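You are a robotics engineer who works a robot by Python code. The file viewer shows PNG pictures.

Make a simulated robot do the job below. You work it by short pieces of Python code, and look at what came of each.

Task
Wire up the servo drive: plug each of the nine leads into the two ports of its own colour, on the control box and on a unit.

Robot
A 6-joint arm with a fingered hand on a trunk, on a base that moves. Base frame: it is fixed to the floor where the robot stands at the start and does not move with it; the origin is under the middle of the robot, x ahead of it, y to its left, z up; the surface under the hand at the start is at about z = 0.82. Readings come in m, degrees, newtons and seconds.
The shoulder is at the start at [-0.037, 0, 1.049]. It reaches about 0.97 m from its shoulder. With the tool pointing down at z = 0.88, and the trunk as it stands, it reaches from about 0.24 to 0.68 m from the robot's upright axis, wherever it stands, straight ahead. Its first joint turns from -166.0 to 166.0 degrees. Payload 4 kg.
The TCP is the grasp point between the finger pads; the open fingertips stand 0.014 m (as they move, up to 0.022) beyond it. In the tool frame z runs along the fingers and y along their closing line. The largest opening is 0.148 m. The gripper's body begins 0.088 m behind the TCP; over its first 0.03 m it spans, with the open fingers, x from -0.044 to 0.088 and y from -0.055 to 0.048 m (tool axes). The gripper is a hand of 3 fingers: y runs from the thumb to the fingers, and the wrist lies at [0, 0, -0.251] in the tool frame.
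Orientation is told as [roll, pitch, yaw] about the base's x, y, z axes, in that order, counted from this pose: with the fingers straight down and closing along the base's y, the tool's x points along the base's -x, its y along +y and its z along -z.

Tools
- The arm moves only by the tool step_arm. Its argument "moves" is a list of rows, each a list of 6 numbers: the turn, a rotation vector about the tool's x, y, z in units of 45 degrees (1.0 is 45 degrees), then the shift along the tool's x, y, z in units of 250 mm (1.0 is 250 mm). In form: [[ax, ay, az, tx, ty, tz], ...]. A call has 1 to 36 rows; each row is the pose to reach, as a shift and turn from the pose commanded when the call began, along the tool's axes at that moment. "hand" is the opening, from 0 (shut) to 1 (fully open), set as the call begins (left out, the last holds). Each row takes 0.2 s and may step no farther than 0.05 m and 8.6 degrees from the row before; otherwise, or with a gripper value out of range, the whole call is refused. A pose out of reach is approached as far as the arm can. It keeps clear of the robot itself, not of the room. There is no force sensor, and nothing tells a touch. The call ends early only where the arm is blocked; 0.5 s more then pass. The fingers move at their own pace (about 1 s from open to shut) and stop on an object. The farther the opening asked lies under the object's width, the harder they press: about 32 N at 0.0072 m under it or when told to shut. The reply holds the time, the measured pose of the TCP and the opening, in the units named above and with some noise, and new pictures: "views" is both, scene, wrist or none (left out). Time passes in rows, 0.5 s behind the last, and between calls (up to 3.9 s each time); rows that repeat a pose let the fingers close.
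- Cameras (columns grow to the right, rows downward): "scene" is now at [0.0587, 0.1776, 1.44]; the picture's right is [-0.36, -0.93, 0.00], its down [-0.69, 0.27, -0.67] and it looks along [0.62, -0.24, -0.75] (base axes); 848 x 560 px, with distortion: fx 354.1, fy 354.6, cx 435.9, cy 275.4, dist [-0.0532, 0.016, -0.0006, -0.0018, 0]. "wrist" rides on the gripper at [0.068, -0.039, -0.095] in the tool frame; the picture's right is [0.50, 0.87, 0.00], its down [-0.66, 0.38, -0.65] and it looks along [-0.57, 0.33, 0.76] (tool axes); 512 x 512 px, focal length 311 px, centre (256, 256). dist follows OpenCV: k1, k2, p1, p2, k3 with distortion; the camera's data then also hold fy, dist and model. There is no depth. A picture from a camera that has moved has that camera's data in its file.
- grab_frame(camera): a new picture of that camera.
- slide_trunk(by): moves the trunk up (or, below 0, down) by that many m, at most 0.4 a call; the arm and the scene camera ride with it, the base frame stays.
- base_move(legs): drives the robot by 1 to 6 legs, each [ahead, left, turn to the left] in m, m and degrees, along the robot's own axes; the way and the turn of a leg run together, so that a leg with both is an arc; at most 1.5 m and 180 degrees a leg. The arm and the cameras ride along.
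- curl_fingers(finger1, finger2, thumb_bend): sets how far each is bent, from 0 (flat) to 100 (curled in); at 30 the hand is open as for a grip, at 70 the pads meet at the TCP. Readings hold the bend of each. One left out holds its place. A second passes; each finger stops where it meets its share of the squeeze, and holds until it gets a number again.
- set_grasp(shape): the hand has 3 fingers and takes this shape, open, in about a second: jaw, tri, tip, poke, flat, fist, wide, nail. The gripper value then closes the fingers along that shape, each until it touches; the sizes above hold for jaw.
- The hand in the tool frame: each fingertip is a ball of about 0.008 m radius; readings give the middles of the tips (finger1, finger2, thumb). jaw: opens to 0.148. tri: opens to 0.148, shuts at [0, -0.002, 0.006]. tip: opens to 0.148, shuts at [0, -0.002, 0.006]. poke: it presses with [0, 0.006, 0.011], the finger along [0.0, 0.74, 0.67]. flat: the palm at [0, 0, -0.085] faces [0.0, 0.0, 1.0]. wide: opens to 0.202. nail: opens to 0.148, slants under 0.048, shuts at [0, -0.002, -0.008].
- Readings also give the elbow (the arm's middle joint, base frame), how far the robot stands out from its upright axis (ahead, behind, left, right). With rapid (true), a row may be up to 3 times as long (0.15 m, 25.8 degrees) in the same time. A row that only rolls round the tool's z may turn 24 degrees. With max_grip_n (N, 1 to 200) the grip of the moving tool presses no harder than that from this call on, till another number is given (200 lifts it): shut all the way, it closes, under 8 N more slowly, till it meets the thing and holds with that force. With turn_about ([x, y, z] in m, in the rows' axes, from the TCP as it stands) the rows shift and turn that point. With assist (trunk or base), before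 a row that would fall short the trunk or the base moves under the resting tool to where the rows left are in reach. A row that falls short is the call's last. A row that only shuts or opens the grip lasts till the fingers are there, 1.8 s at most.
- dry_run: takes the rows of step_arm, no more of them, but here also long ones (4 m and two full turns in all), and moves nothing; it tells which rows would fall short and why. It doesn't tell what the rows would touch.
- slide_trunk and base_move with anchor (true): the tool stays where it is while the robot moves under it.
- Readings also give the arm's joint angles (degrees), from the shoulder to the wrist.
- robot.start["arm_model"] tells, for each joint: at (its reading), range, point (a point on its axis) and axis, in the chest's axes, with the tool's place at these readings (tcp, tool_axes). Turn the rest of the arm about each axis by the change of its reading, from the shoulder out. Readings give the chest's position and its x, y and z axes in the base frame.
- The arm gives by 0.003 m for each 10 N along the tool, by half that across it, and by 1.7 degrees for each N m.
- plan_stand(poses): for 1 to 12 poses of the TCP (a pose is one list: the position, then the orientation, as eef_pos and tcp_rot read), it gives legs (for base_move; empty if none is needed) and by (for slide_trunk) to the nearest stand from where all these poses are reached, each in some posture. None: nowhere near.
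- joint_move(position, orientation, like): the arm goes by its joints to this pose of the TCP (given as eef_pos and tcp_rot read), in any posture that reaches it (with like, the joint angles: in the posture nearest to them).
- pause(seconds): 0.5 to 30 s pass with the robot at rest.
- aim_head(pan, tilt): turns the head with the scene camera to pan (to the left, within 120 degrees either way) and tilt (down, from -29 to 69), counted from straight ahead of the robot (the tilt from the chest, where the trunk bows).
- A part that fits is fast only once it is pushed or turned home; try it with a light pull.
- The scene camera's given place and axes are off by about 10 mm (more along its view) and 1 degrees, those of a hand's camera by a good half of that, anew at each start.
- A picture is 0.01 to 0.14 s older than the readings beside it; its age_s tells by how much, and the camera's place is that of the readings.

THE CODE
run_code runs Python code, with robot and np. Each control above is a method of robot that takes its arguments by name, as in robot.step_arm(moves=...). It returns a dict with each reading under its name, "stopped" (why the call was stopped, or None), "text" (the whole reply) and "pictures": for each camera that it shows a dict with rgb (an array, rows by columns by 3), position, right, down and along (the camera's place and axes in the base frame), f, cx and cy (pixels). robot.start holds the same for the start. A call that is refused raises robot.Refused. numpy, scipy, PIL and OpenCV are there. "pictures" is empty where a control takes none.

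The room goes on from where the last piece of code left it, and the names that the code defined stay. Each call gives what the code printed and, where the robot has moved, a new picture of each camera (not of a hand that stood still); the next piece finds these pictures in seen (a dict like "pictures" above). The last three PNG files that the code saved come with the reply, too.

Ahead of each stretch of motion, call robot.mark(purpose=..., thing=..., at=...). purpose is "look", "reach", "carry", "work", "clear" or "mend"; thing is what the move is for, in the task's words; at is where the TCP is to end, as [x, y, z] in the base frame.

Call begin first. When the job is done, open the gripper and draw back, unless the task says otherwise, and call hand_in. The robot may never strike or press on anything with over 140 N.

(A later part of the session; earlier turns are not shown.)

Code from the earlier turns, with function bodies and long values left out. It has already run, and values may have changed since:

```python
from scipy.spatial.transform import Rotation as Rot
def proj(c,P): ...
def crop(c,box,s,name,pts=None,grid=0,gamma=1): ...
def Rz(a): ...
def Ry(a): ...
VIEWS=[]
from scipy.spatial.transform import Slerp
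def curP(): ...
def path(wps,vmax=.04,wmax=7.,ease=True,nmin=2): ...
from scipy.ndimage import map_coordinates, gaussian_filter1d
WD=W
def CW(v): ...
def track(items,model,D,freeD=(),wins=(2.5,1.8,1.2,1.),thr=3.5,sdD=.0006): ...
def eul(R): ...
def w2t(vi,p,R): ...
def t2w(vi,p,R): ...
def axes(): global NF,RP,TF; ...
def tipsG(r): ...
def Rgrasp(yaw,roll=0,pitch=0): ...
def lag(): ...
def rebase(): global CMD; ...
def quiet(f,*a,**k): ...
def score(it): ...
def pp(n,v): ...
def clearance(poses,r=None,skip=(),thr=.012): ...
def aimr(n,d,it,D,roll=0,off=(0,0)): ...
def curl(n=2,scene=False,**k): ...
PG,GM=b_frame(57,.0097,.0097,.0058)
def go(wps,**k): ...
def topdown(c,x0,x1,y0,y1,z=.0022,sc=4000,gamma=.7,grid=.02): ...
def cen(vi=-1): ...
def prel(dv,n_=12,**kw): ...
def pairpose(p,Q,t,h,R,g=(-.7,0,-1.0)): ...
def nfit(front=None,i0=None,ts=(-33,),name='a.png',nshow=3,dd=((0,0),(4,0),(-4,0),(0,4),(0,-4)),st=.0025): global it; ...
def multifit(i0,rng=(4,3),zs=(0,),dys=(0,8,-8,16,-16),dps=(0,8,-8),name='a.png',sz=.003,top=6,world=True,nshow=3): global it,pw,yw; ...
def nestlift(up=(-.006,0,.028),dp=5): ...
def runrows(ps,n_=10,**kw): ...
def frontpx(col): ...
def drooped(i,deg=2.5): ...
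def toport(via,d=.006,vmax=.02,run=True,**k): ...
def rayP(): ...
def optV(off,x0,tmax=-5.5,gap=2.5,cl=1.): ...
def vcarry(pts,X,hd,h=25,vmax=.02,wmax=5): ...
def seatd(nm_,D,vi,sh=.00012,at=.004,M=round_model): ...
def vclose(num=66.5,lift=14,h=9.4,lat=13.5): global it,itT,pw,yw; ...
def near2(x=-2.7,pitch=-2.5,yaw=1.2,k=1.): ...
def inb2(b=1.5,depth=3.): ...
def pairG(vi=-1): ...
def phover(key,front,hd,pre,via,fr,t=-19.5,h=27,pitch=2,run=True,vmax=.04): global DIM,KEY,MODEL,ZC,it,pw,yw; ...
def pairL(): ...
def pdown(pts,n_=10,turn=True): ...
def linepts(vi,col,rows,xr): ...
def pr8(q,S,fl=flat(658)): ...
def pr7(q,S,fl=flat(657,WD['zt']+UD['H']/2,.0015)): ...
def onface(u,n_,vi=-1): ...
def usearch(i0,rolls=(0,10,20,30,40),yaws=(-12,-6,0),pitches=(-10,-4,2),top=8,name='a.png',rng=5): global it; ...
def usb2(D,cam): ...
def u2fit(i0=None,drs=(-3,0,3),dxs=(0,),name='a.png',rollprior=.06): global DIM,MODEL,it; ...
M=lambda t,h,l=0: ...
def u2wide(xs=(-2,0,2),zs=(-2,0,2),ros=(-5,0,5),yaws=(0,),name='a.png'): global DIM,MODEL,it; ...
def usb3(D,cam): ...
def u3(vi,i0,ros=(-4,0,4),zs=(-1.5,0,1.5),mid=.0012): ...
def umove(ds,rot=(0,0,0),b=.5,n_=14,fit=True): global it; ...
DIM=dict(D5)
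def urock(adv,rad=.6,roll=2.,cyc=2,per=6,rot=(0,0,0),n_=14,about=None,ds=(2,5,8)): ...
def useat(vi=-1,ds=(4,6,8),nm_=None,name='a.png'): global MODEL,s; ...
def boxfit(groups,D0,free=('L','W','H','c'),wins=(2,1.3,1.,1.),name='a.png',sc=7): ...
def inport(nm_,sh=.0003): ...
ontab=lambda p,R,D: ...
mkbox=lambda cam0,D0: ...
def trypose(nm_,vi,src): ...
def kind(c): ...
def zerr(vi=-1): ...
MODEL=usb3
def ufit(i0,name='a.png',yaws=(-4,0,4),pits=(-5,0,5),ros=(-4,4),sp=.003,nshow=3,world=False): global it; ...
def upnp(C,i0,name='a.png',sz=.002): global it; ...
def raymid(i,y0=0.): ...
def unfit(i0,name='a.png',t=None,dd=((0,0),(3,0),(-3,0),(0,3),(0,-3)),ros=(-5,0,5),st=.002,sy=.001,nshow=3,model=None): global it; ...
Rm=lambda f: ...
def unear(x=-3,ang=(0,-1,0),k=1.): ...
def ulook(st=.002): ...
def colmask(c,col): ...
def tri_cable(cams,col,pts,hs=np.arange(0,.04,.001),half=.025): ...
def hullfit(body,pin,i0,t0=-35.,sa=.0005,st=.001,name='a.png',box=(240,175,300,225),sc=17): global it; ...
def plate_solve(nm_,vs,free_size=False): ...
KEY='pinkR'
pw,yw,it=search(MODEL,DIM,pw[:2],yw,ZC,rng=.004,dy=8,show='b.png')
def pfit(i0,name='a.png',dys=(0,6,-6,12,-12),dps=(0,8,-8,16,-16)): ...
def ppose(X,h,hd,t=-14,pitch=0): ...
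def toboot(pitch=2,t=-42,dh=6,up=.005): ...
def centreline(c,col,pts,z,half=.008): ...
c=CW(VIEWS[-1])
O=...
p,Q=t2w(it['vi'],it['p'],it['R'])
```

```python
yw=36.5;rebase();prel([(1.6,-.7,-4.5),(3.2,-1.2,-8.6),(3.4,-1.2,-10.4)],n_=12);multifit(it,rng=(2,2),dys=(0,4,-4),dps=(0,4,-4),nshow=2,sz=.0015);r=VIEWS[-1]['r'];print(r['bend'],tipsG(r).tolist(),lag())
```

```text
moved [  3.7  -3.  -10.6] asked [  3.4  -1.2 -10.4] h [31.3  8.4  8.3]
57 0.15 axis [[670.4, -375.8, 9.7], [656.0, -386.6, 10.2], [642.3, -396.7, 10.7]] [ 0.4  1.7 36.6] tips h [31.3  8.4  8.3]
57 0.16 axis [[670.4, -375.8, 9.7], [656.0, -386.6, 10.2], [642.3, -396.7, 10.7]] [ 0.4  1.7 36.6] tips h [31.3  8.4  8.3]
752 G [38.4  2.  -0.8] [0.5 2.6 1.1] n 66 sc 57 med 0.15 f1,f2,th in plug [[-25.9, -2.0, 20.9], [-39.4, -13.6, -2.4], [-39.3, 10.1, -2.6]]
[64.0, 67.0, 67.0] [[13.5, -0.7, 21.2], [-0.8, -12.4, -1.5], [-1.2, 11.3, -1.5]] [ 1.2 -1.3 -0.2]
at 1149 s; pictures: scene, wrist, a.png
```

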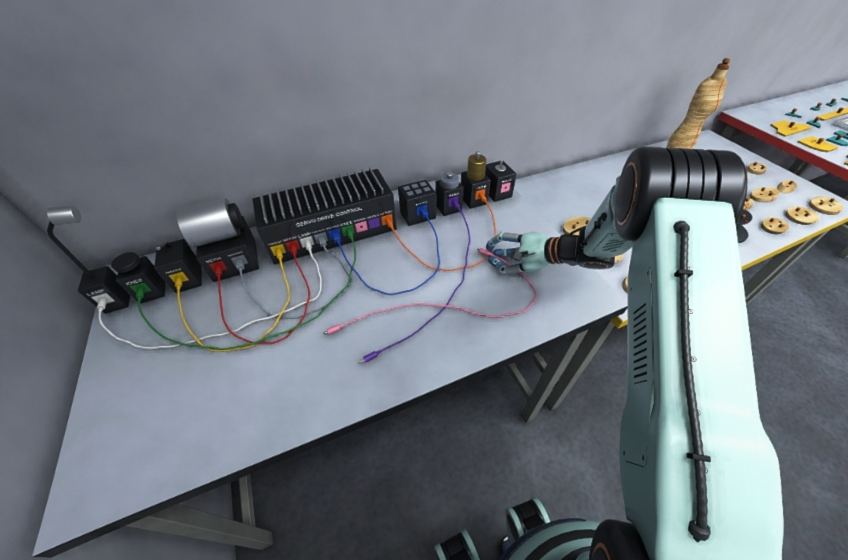

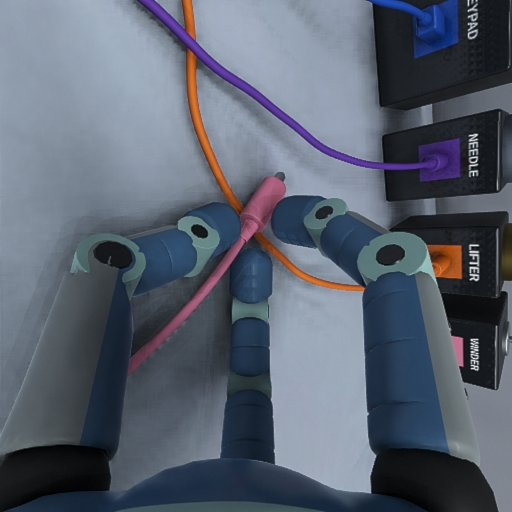

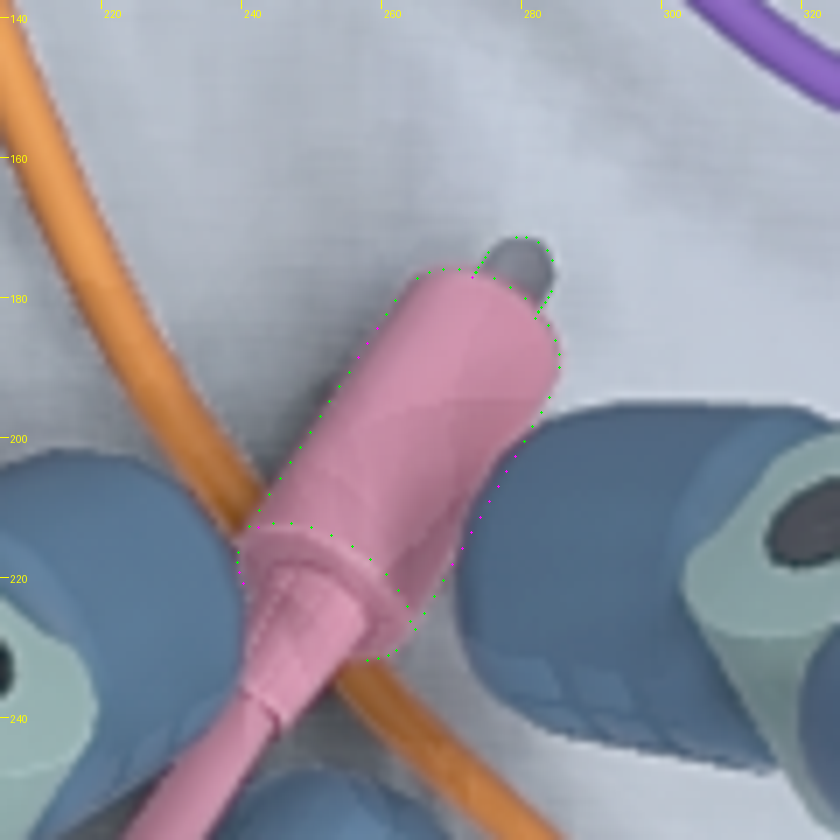

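```python
n='Upink';ACTIVE=[n];nestlift(up=(-.002,0,.028),dp=7);r=VIEWS[-1]['r'];print(r['bend'],tipsG(r).tolist(),r['joint angles'])
```

```text
locate 753 {} [0. 0. 0.] [0. 0. 0.] None
bend [71.0, 71.0, 65.0] tips [[5.4, 1.3, 9.9], [-2.9, -4.3, -0.5], [-2.3, 12.4, -0.9]] lag [ 1.4 -1.4 -0.4]
clearance mm: {'table': (3.0, 'thdist', 0)}
5 rows; q min [ 35.  53.  87. -89. -64.  95.] max [ 36.  54.  88. -85. -57.  98.] err 0.0
locate 754 {} [0. 0. 0.] [0. 0. 0.] None
miss mm [-1.3  0.6  0.1] deg [ 0.1  0.3 -0. ] lag [-1.3  0.6  0.1] bend [69.0, 70.0, 66.0] tips [[7.8, 0.7, 10.8], [-0.1, -6.9, 0.6], [-4.3, 6.7, 4.0]]
[69.0, 70.0, 66.0] [[7.8, 0.7, 10.8], [-0.1, -6.9, 0.6], [-4.3, 6.7, 4.0]] [36.3, 53.3, 0.0, 88.8, -85.5, -63.6, 94.9]
at 1152 s; pictures: scene, wrist, b.png, a.png
```

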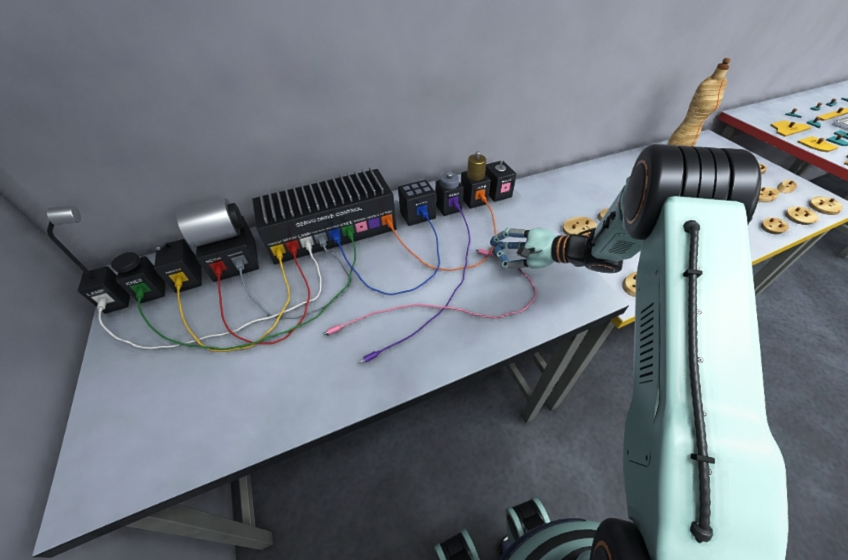

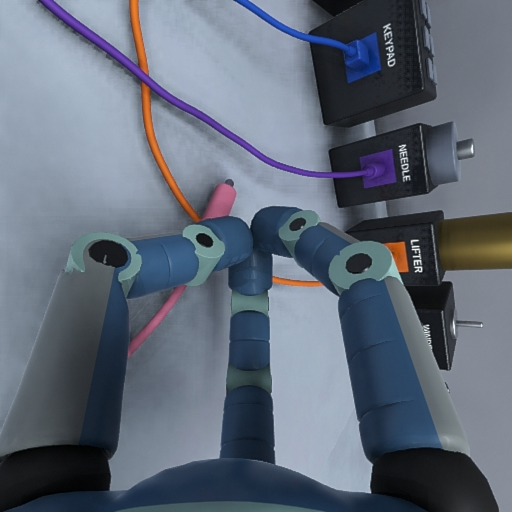

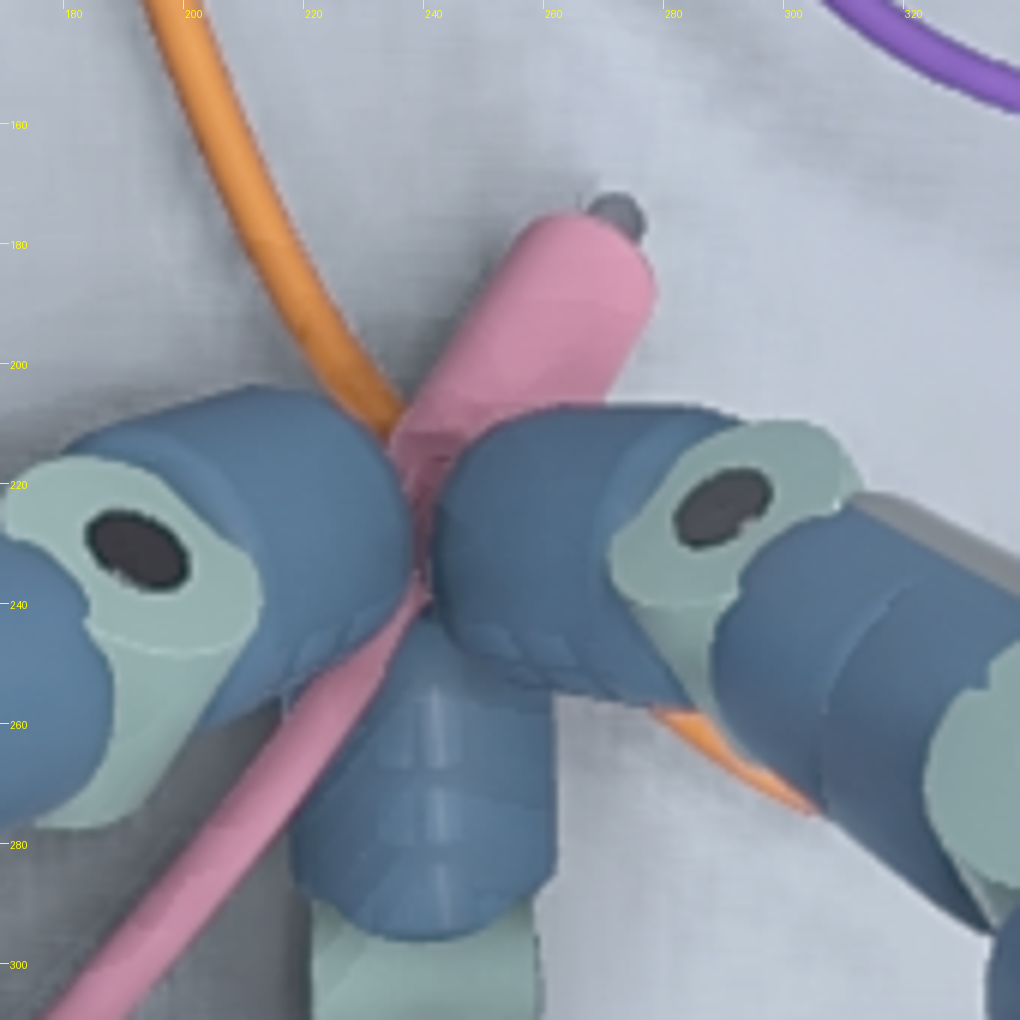

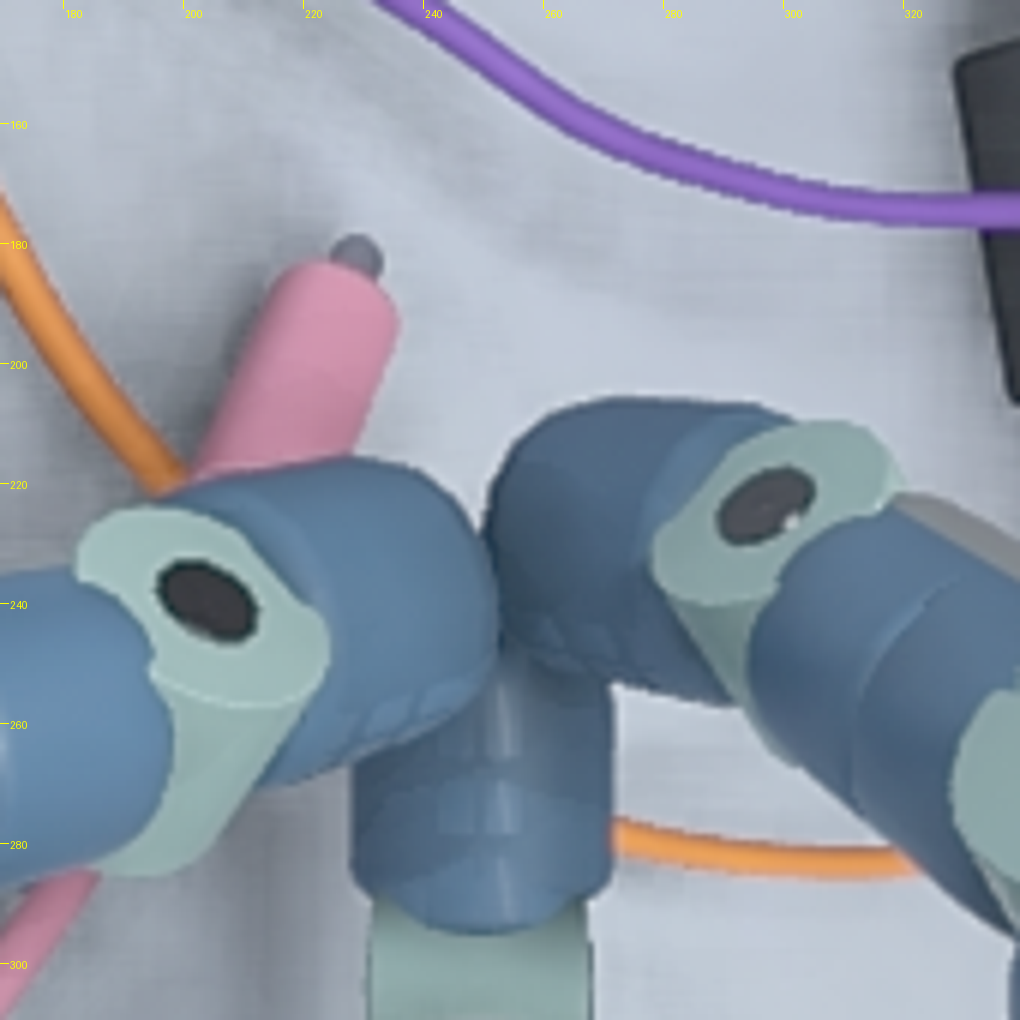

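```python
robot.mark(purpose='mend',thing='pink lead plug',at=[.64,-.395,.832]);iP=it
curl(finger1=64.5,finger2=66.5,thumb_bend=65.5,n=14);multifit(iP,rng=(6,6),zs=(0,-2),dys=(0,6,-6),dps=(0,5,10),sz=.0015,nshow=4);topdown(CW(VIEWS[-1]),.60,.70,-.44,-.34,z=.0021,sc=9000,grid=.01).save('b.png')
```

```text
locate 755 {} [0. 0. 0.] [0. 0. 0.] None
bend [64.0, 66.0, 65.0] tips [[12.8, 1.0, 19.2], [-1.9, -12.7, -2.3], [-1.7, 14.1, -3.9]] lag [-1.1  0.6  0.1]
41 0.06 axis [[674.8, -371.6, 4.1], [660.3, -381.0, 9.3], [646.6, -389.9, 14.1]] [-0.5 16.6 33. ] tips h [58.6 35.3 33.8]
37 0.07 axis [[671.3, -373.1, 6.1], [657.8, -384.8, 8.1], [645.1, -395.9, 10.0]] [ 0.4  6.5 40.9] tips h [58.6 35.3 33.8]
37 0.07 axis [[671.8, -373.1, 5.7], [658.2, -384.8, 7.8], [645.5, -395.8, 9.7]] [ 0.4  6.5 40.9] tips h [58.6 35.3 33.8]
34 0.17 axis [[670.9, -371.4, 6.6], [655.0, -378.7, 10.7], [640.0, -385.7, 14.6]] [-0.8 13.3 24.9] tips h [58.6 35.3 33.8]
755 G [ 41.8   2.1 -39.8] [-1.1 24.4 -2.6] n 44 sc 41 med 0.06 f1,f2,th in plug [[-50.7, -3.1, 41.7], [-54.7, -17.0, 16.0], [-54.9, 9.8, 14.7]]
at 1153 s; pictures: scene, wrist, a.png, b.png
```

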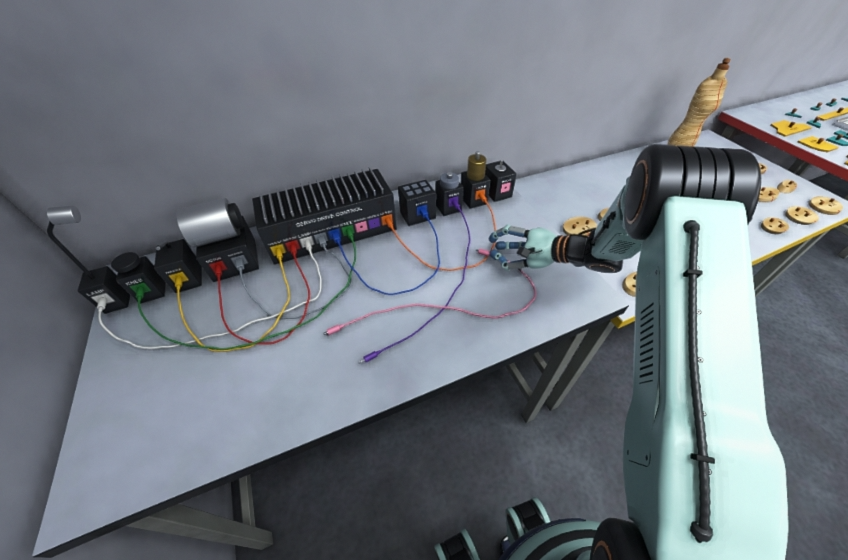

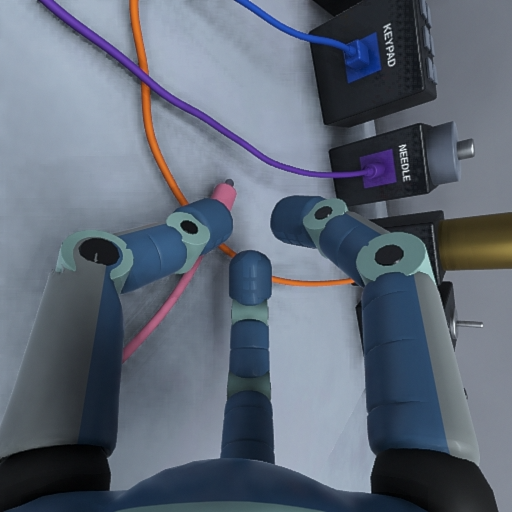

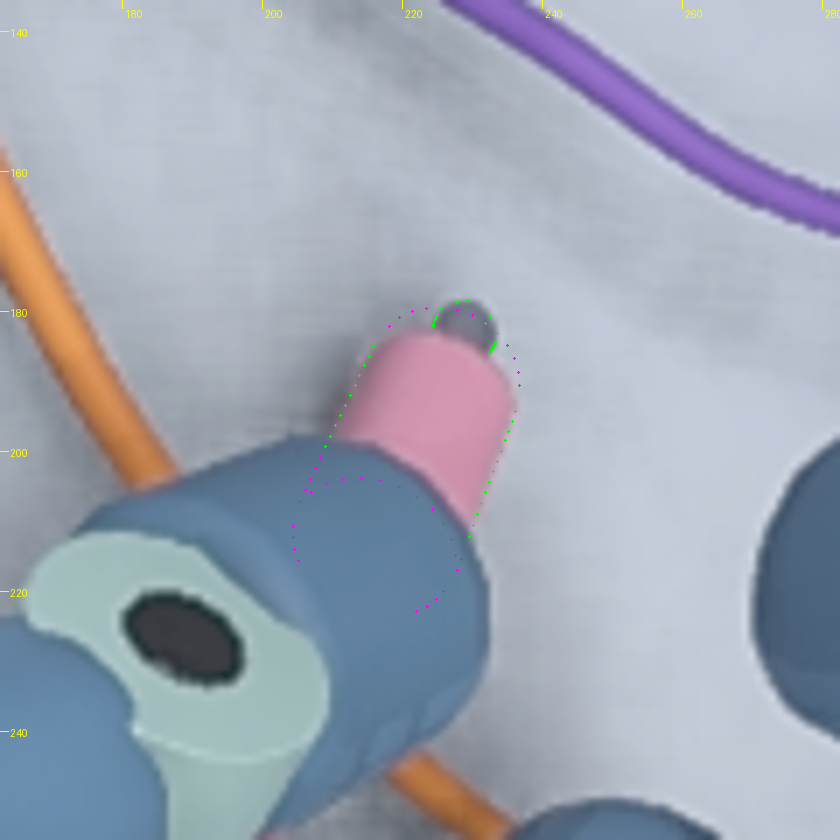

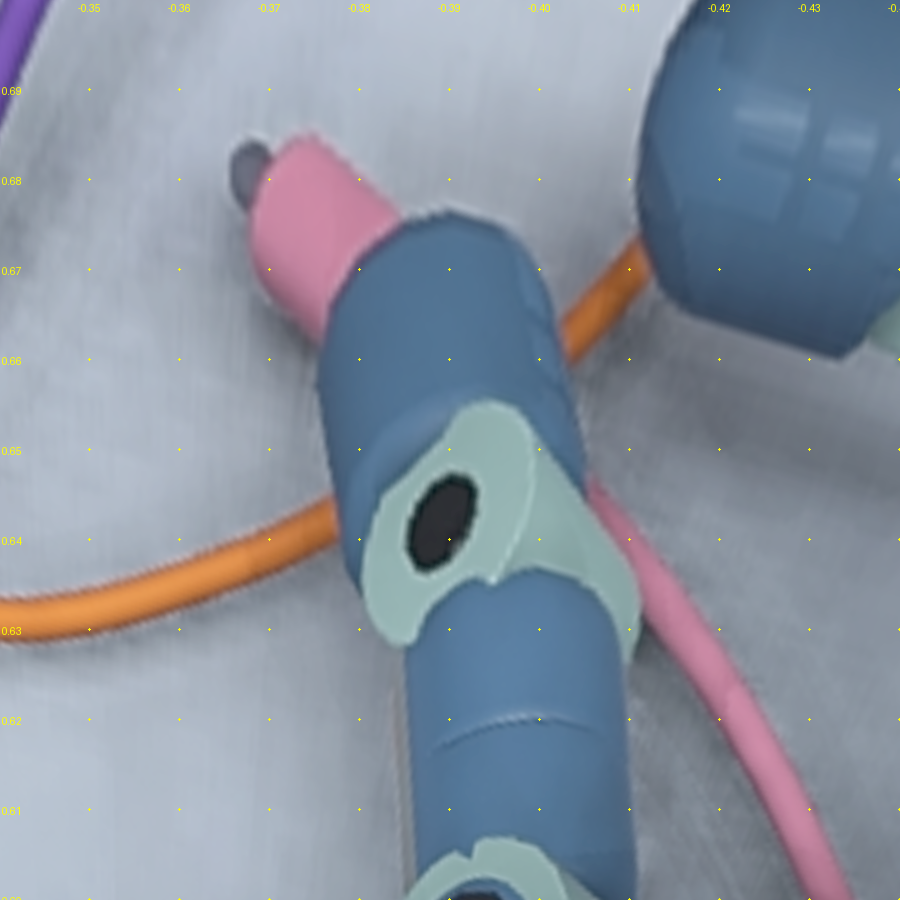

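```python
p=np.array([.6713,-.3731,WD['zt']+.0065]);Q=Rz(40.5)@Ry(6.5);it=dict(vi=len(VIEWS)-1);it['p'],it['R']=w2t(it['vi'],p,Q);yw=40.5
P0,R0=curP();R1=Rgrasp(39,0,0);P1=pairpose(p,Q,-40.5,13,R1,g=(-1.8,.7,-3.1))[0]
robot.mark(purpose='reach',thing='pink lead plug',at=[float(x) for x in P1-[0,0,.004]])
ps=path([(P1+[0,0,.008],R1),(P1,R1)],vmax=.007,wmax=4);clearance(ps);runrows(ps,n_=1)
curl(finger1=65,finger2=67.2,thumb_bend=67.2,n=14);multifit(it,rng=(3,3),zs=(0,),dys=(0,4,-4),dps=(0,3,-3),sz=.001)
```

```text
clearance mm: {'table': (4.2, 'thtip', 5)}
miss [-0.3 -0.2 -0.3] [-0.1 -0.3  0.1] [34.8, 54.3, 0.0, 84.1, -94.5, -58.6, 100.8] fingers [64.0, 66.0, 65.0] 0.0166 [[16.299999999999997, 8.200000000000001, 6.1000000000000005], [-13.100000000000001, 7.1000000000000005, 5.4], [-0.8, -16.7, 6.5]]
locate 757 {} [0. 0. 0.] [0. 0. 0.] None
bend [65.0, 67.0, 67.0] tips [[12.0, 0.7, 17.5], [-1.9, -11.9, -1.7], [-1.3, 11.4, -1.5]] lag [-0.4 -0.1 -0.1]
52 0.15 axis [[672.6, -373.6, 6.4], [659.1, -385.4, 8.3], [646.3, -396.5, 10.1]] [ 0.1  6.  41.1] tips h [33.6 14.4 14.5]
52 0.15 axis [[671.6, -373.6, 7.4], [658.4, -385.8, 8.6], [646.0, -397.4, 9.7]] [ 0.2  3.8 43. ] tips h [33.6 14.4 14.5]
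51 0.14 axis [[671.6, -373.6, 7.4], [658.4, -385.8, 8.6], [646.0, -397.4, 9.7]] [ 0.4  3.8 43. ] tips h [33.6 14.4 14.5]
757 G [39.4  0.4 -9.7] [0.3 6.2 2.1] n 62 sc 52 med 0.15 f1,f2,th in plug [[-30.2, 1.4, 24.1], [-42.4, -10.8, 3.6], [-41.0, 12.5, 3.8]]
at 1156 s; pictures: scene, wrist, a.png
```

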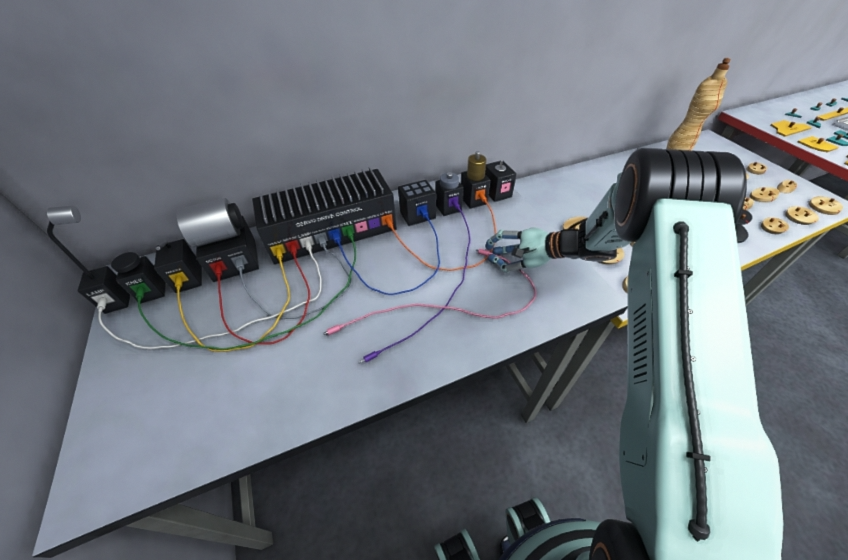

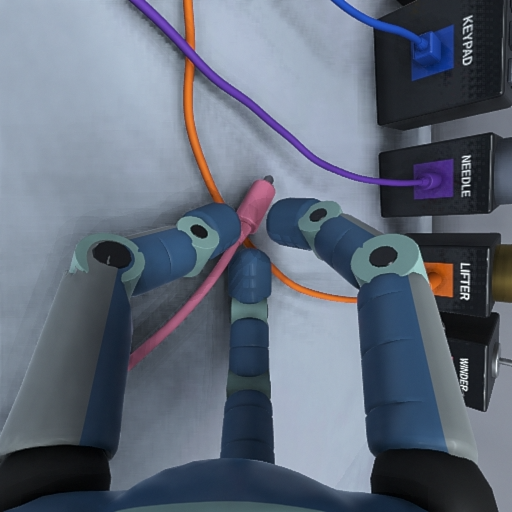

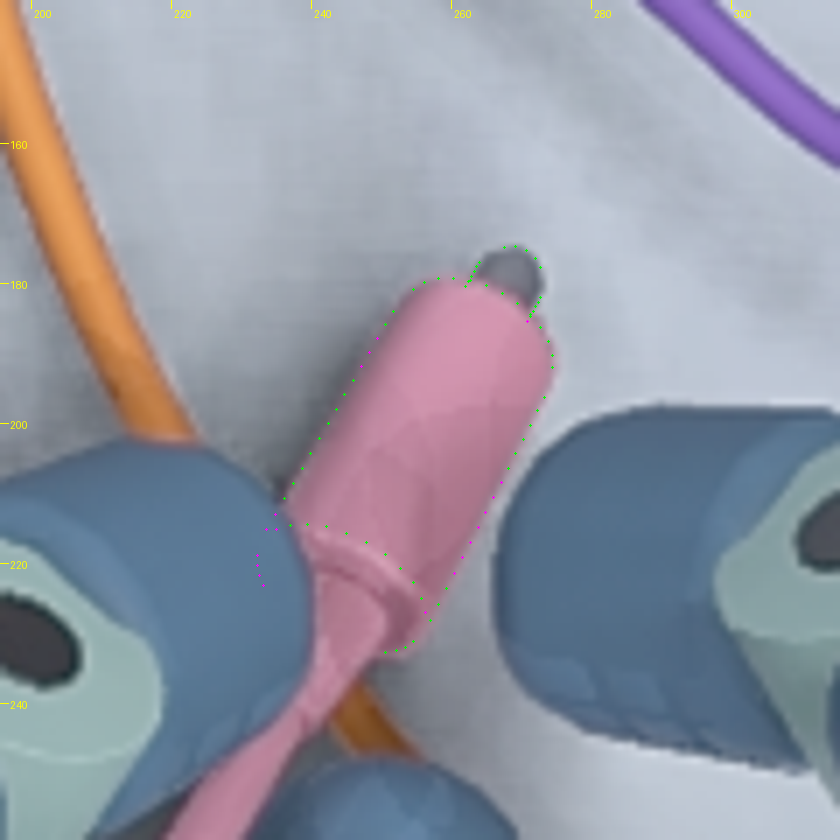

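```python
prel([(.7,-.5,-3.3),(1.2,-.7,-5.5)],n_=12);multifit(it,rng=(2,2),dys=(0,3,-3),dps=(0,3,-3),nshow=2,sz=.001);r=VIEWS[-1]['r'];print(r['bend'],tipsG(r).tolist(),lag())
```

```text
moved [ 0.3 -1.9 -6. ] asked [ 1.2 -0.7 -5.5] h [27.6  8.4  8.5]
47 0.18 axis [[670.4, -374.3, 7.4], [657.1, -386.4, 9.0], [644.6, -397.7, 10.5]] [ 0.1  5.2 42.1] tips h [27.6  8.4  8.5]
47 0.19 axis [[670.9, -374.3, 7.0], [657.6, -386.3, 8.5], [645.1, -397.7, 10.0]] [ 0.2  5.  42.2] tips h [27.6  8.4  8.5]
758 G [37.   3.  -2.8] [0.4 5.4 3. ] n 59 sc 47 med 0.18 f1,f2,th in plug [[-26.9, -0.9, 17.9], [-39.5, -12.8, -2.5], [-37.7, 10.4, -2.3]]
[65.0, 67.0, 67.0] [[12.0, 0.7, 17.5], [-1.9, -11.9, -1.7], [-1.3, 11.4, -1.5]] [-0.3 -1.6 -0.5]
at 1156 s; pictures: scene, wrist, a.png
```

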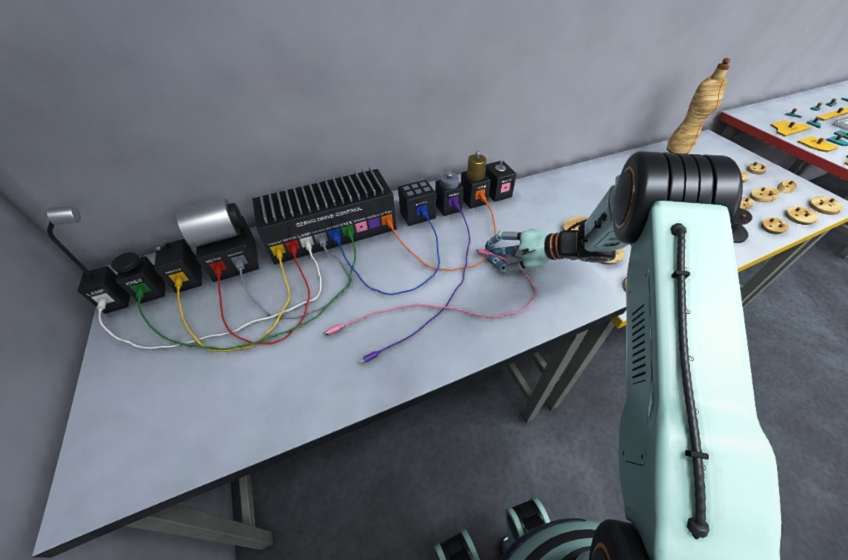

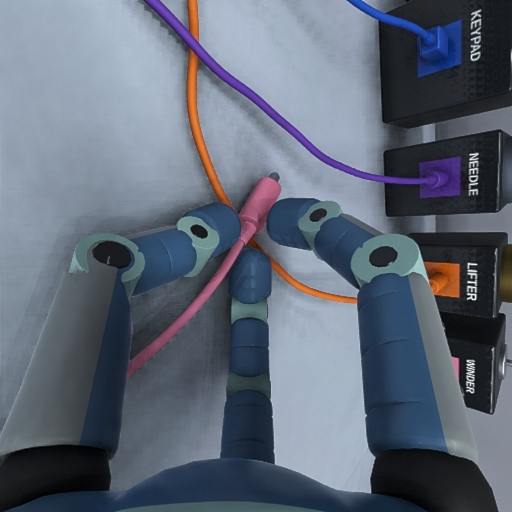

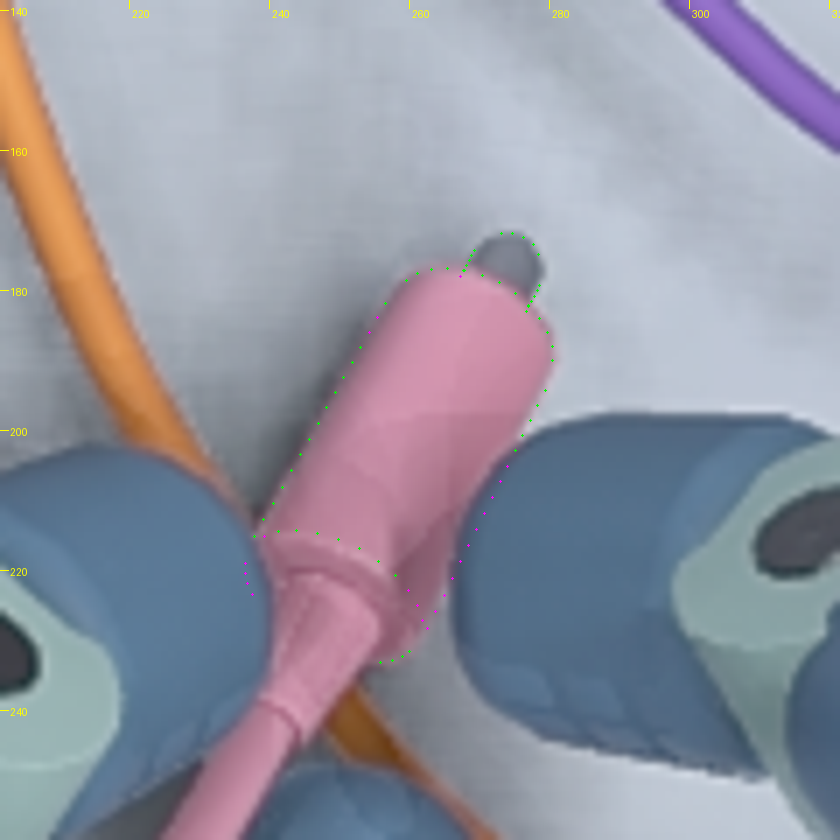

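```python
curl(finger1=70.2,finger2=70.5,thumb_bend=70.3,n=12);crop(CW(VIEWS[-1]),(170,140,340,310),6,None,gamma=.6,grid=20).save('a.png')
```

```text
locate 759 {} [0. 0. 0.] [0. 0. 0.] None
bend [70.0, 69.0, 70.0] tips [[7.1, 1.5, 10.0], [0.4, -8.7, -0.2], [1.4, 7.3, 0.1]] lag [-0.4 -1.6 -0.8]
at 1158 s; pictures: scene, wrist, a.png
```

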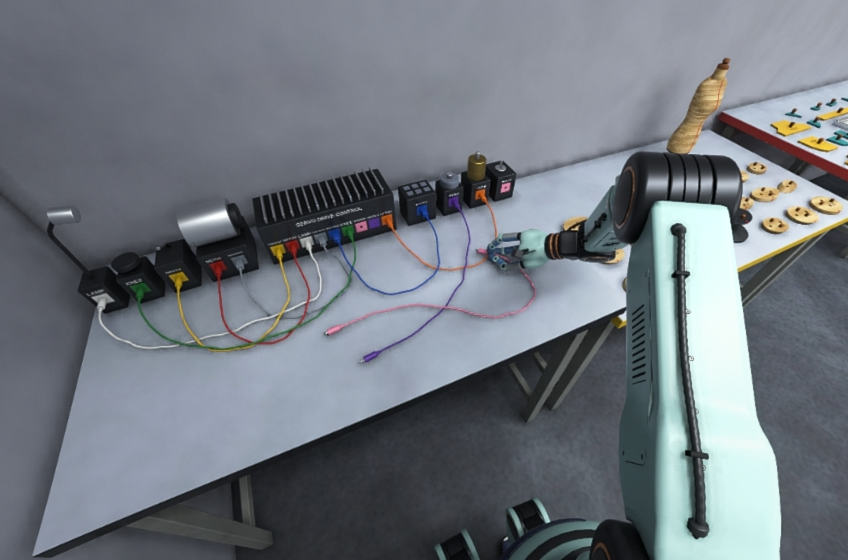

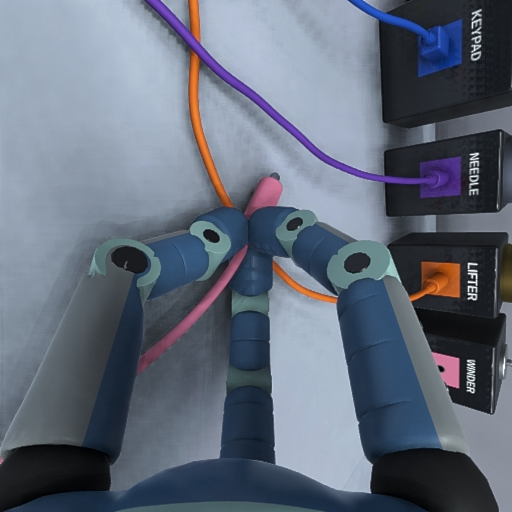

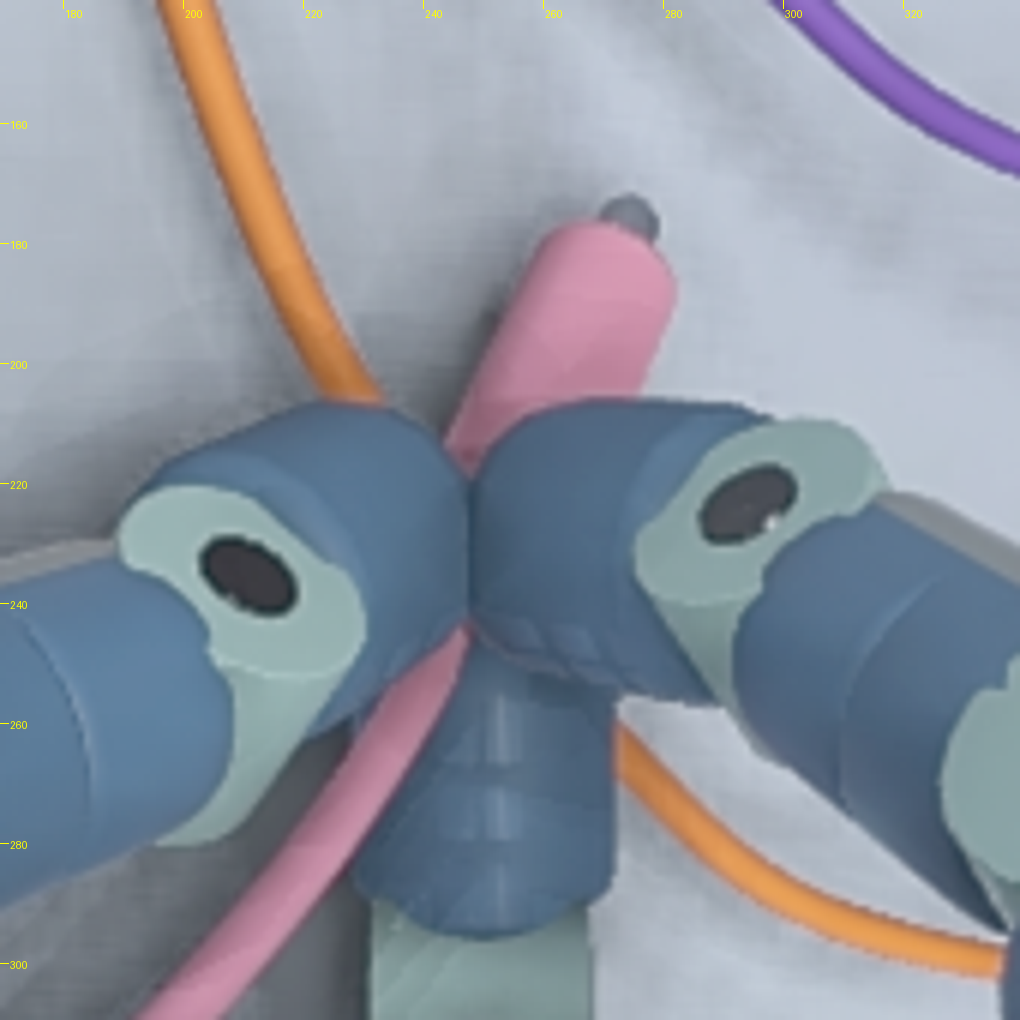

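```python
rebase();P,R=curP();a=eul(R@GM.T);robot.mark(purpose='carry',thing='pink lead plug',at=[float(x) for x in pp(n,(-50,0,0))])
go([(P+[0,0,.008],R),(P+Rz(a[2])@np.array([-.004,-.004,.03]),Rgrasp(a[2]-3,a[0],-a[1]+7))],vmax=.012,n=12,scene=False,usecmd=False)
crop(CW(VIEWS[-1]),(170,140,340,310),6,None,gamma=.6,grid=20).save('b.png');fp=frontpx('pink');e=nfit(fp,ts=(-33,-35,-37,-39))
```

```text
clearance mm: {'table': (4.3, 'f2tip', 0)}
5 rows; q min [ 35.  54.  83. -95. -63.  97.] max [ 36.  55.  87. -87. -59. 101.] err 0.0
locate 760 {} [0. 0. 0.] [0. 0. 0.] None
miss mm [-0.5  1.2  1.4] deg [ 0.  -0.1  0.3] lag [-0.5  1.2  1.4] bend [70.0, 69.0, 69.0] tips [[5.9, 1.0, 11.2], [-0.5, -6.8, -0.2], [0.8, 8.0, -0.4]]
760 G [39.1  1.8 -4.3] [ 0.6 11.7  2.3] n 51 sc 47 med 0.1 f1,f2,th in plug [[-35.6, 0.7, 8.4], [-39.9, -7.0, -4.0], [-38.0, 7.7, -4.0]]
760 G [38.4  2.2 -3.7] [ 0.3 11.2  2.9] n 51 sc 46 med 0.12 f1,f2,th in plug [[-34.8, 0.5, 8.3], [-39.2, -7.0, -4.2], [-37.2, 7.7, -4.1]]
760 G [38.2  2.3 -3.6] [-0.1 11.2  3. ] n 52 sc 46 med 0.12 f1,f2,th in plug [[-34.6, 0.4, 8.2], [-39.1, -7.0, -4.3], [-37.0, 7.7, -4.1]]
tip vs Upink (in, left, up) mm [-160.82  176.5    -3.87] angles [ 0.1  4.5 36. ]
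at 1159 s; pictures: scene, wrist, b.png, a.png
```

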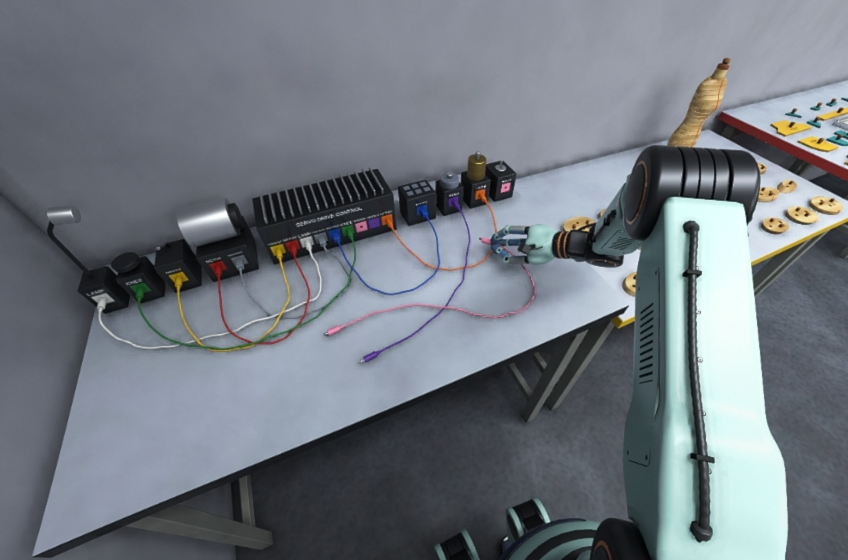

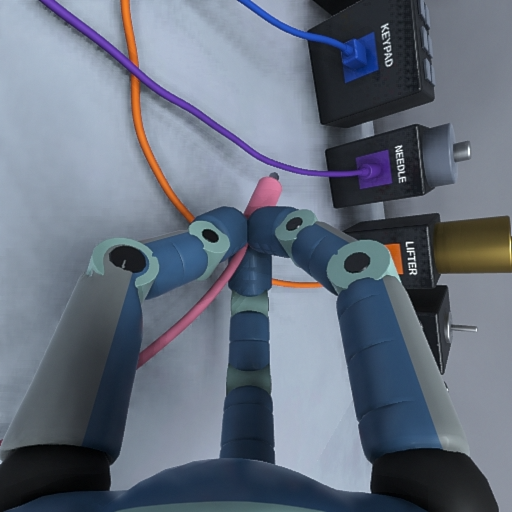

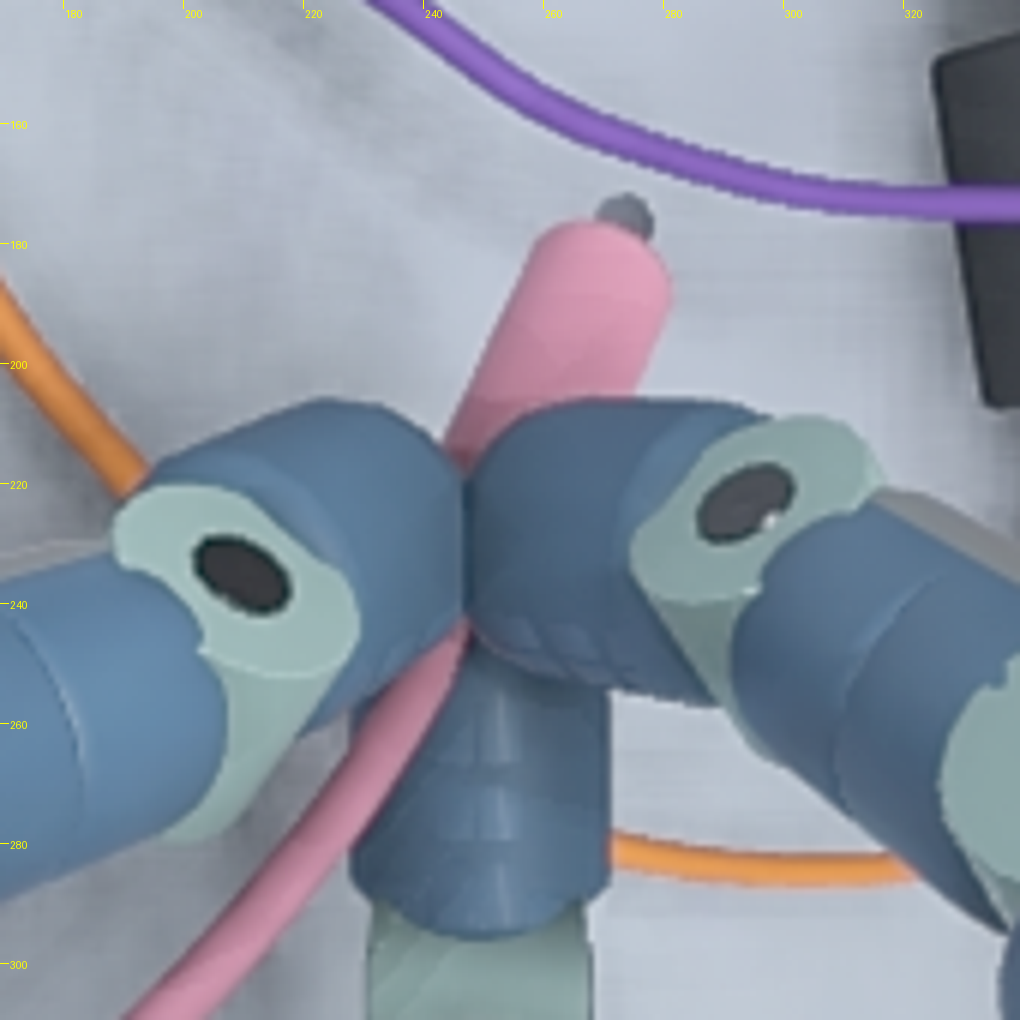

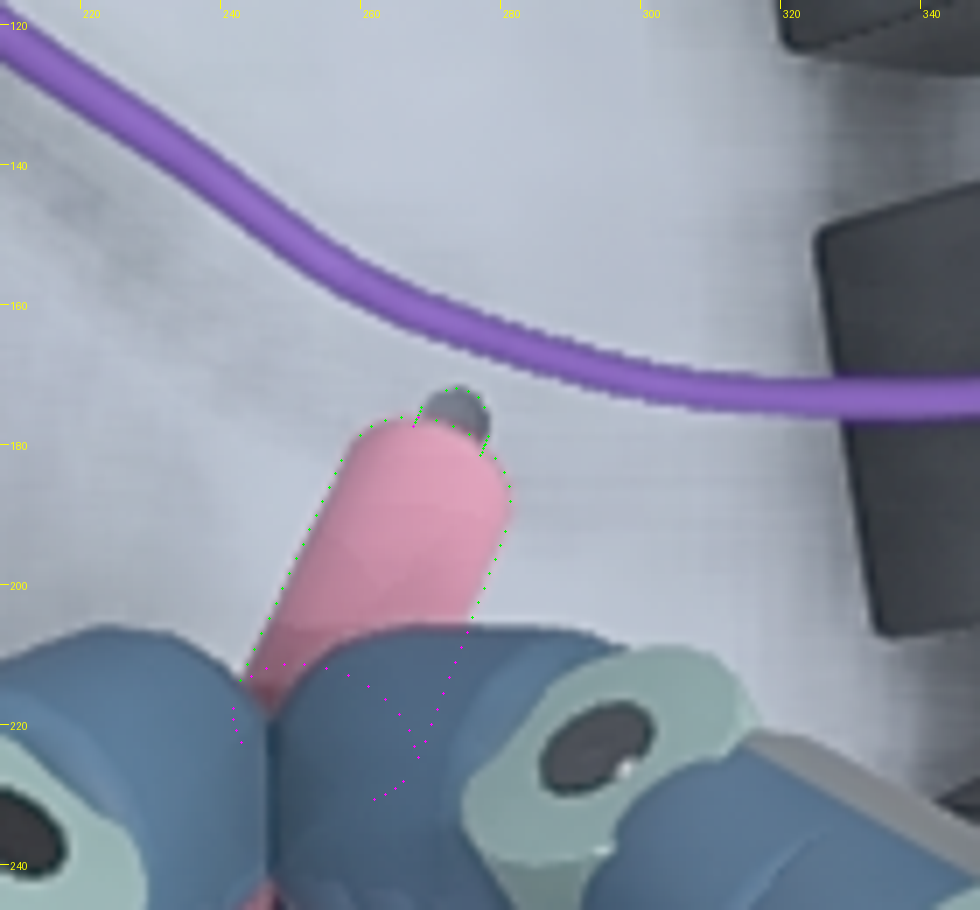

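```python
z=quiet(plate_solve,'Upink',[736,737,738,739,740,741,743,745,746]);print((z[:3]*1000).round(2),z[3].round(2),[(z[4+6*j:7+6*j]*1000).round(1).tolist() for j in range(9)])
POFF={'Upink':RP@z[:3]*[1,1,1]}
def port(n,W=None):
    W=W or WD;return np.array([W['x0'],0,W['z']])+Rz(W['yaw'])@[0,W['s'][n],0]+POFF.get(n,0)
print(port('Upink'),curP()[0]);ROLL=-3
via=[((.640,-.455,.880),.25),((.660,-.520,.884),.65),((.712,-.548,.882),.97)]
toport(via,d=.011,run=False,vmax=.025)
```

```text
[-1.26  0.49  0.63] -0.04 [[1.2, -0.6, 0.2], [1.6, -0.8, 0.6], [0.9, -0.4, 1.2], [1.8, -0.5, 0.2], [0.4, -0.6, 0.3], [0.8, -1.1, -0.0], [2.1, -0.0, 0.5], [0.0, -0.7, -0.1], [1.6, -2.0, -1.2]]
[ 0.8475 -0.5427  0.8667] [ 0.6425 -0.4045  0.8622]
clearance mm: {}
13 rows; q min [ 32.  52.  62. -87. -63.  90.] max [ 41.  66.  89. -51. -40.  97.] err 0.0
at 1159 s; pictures: none, as the robot has not moved
```

```python
def toport2(via,d=.009,vmax=.025,run=True,ray=(.46,.55),droop=2.):
    tgt=aimr(n,d,drooped(it,droop),DIM,roll=ROLL,off=(d*ray[0],d*ray[1]));P0,R0=curP();Rm=lambda f:Slerp([0,1],Rot.from_matrix([R0,tgt[1]]))(f).as_matrix()
    W=[(np.array(p,float),Rm(f)) for p,f in via]+[(tgt[0]+RP@[-.028,0,.007],tgt[1]),(tgt[0]+RP@[-.010,0,.002],tgt[1]),tgt]
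    if run: robot.mark(purpose='carry',thing=KEY[:-1]+' lead plug',at=[float(x) for x in tgt[0]])
    rebase();go(W,vmax=vmax,wmax=6,n=14,scene=False,usecmd=False,run=run)
    if run:
        e=nfit(nshow=2,st=.001);print('off the ray',(e-rayP()*e[0]).round(2),rayP(),'ring',cen(),VIEWS[-1]['r']['bend']);return e
e=toport2(via)
```

```text
clearance mm: {}
13 rows; q min [ 31.  52.  63. -87. -63.  90.] max [ 41.  65.  89. -51. -39.  98.] err 0.0
locate 761 {'Uorange': 13, 'Upink': 32} [ 0.81 -0.01  2.02] [0.03 0.03 0.04] 0.07
miss mm [-0.4 -0.8  0.1] deg [-0.1 -0.  -0.1] lag [-0.4 -0.8  0.1] bend [70.0, 69.0, 69.0] tips [[5.9, 1.0, 11.2], [-0.5, -6.8, -0.2], [0.8, 8.0, -0.4]]
761 G [37.8  2.4 -3. ] [ 0.8 10.1  3.2] n 55 sc 48 med 0.13 f1,f2,th in plug [[-34.0, 0.5, 8.4], [-38.7, -7.1, -3.9], [-36.6, 7.6, -3.9]]
761 G [37.8  2.4 -3. ] [ 0.7 10.1  3.2] n 55 sc 48 med 0.13 f1,f2,th in plug [[-34.0, 0.5, 8.4], [-38.7, -7.1, -3.9], [-36.6, 7.6, -3.9]]
tip vs Upink (in, left, up) mm [-10.93   4.19   7.8 ] angles [-2.8 -3.6  0.9]
off the ray [ 0.   -2.32  1.47] [ 1.     -0.5956 -0.5787] ring [-55.9   3.8   5.1] [70.0, 69.0, 69.0]
at 1162 s; pictures: scene, wrist, a.png
```

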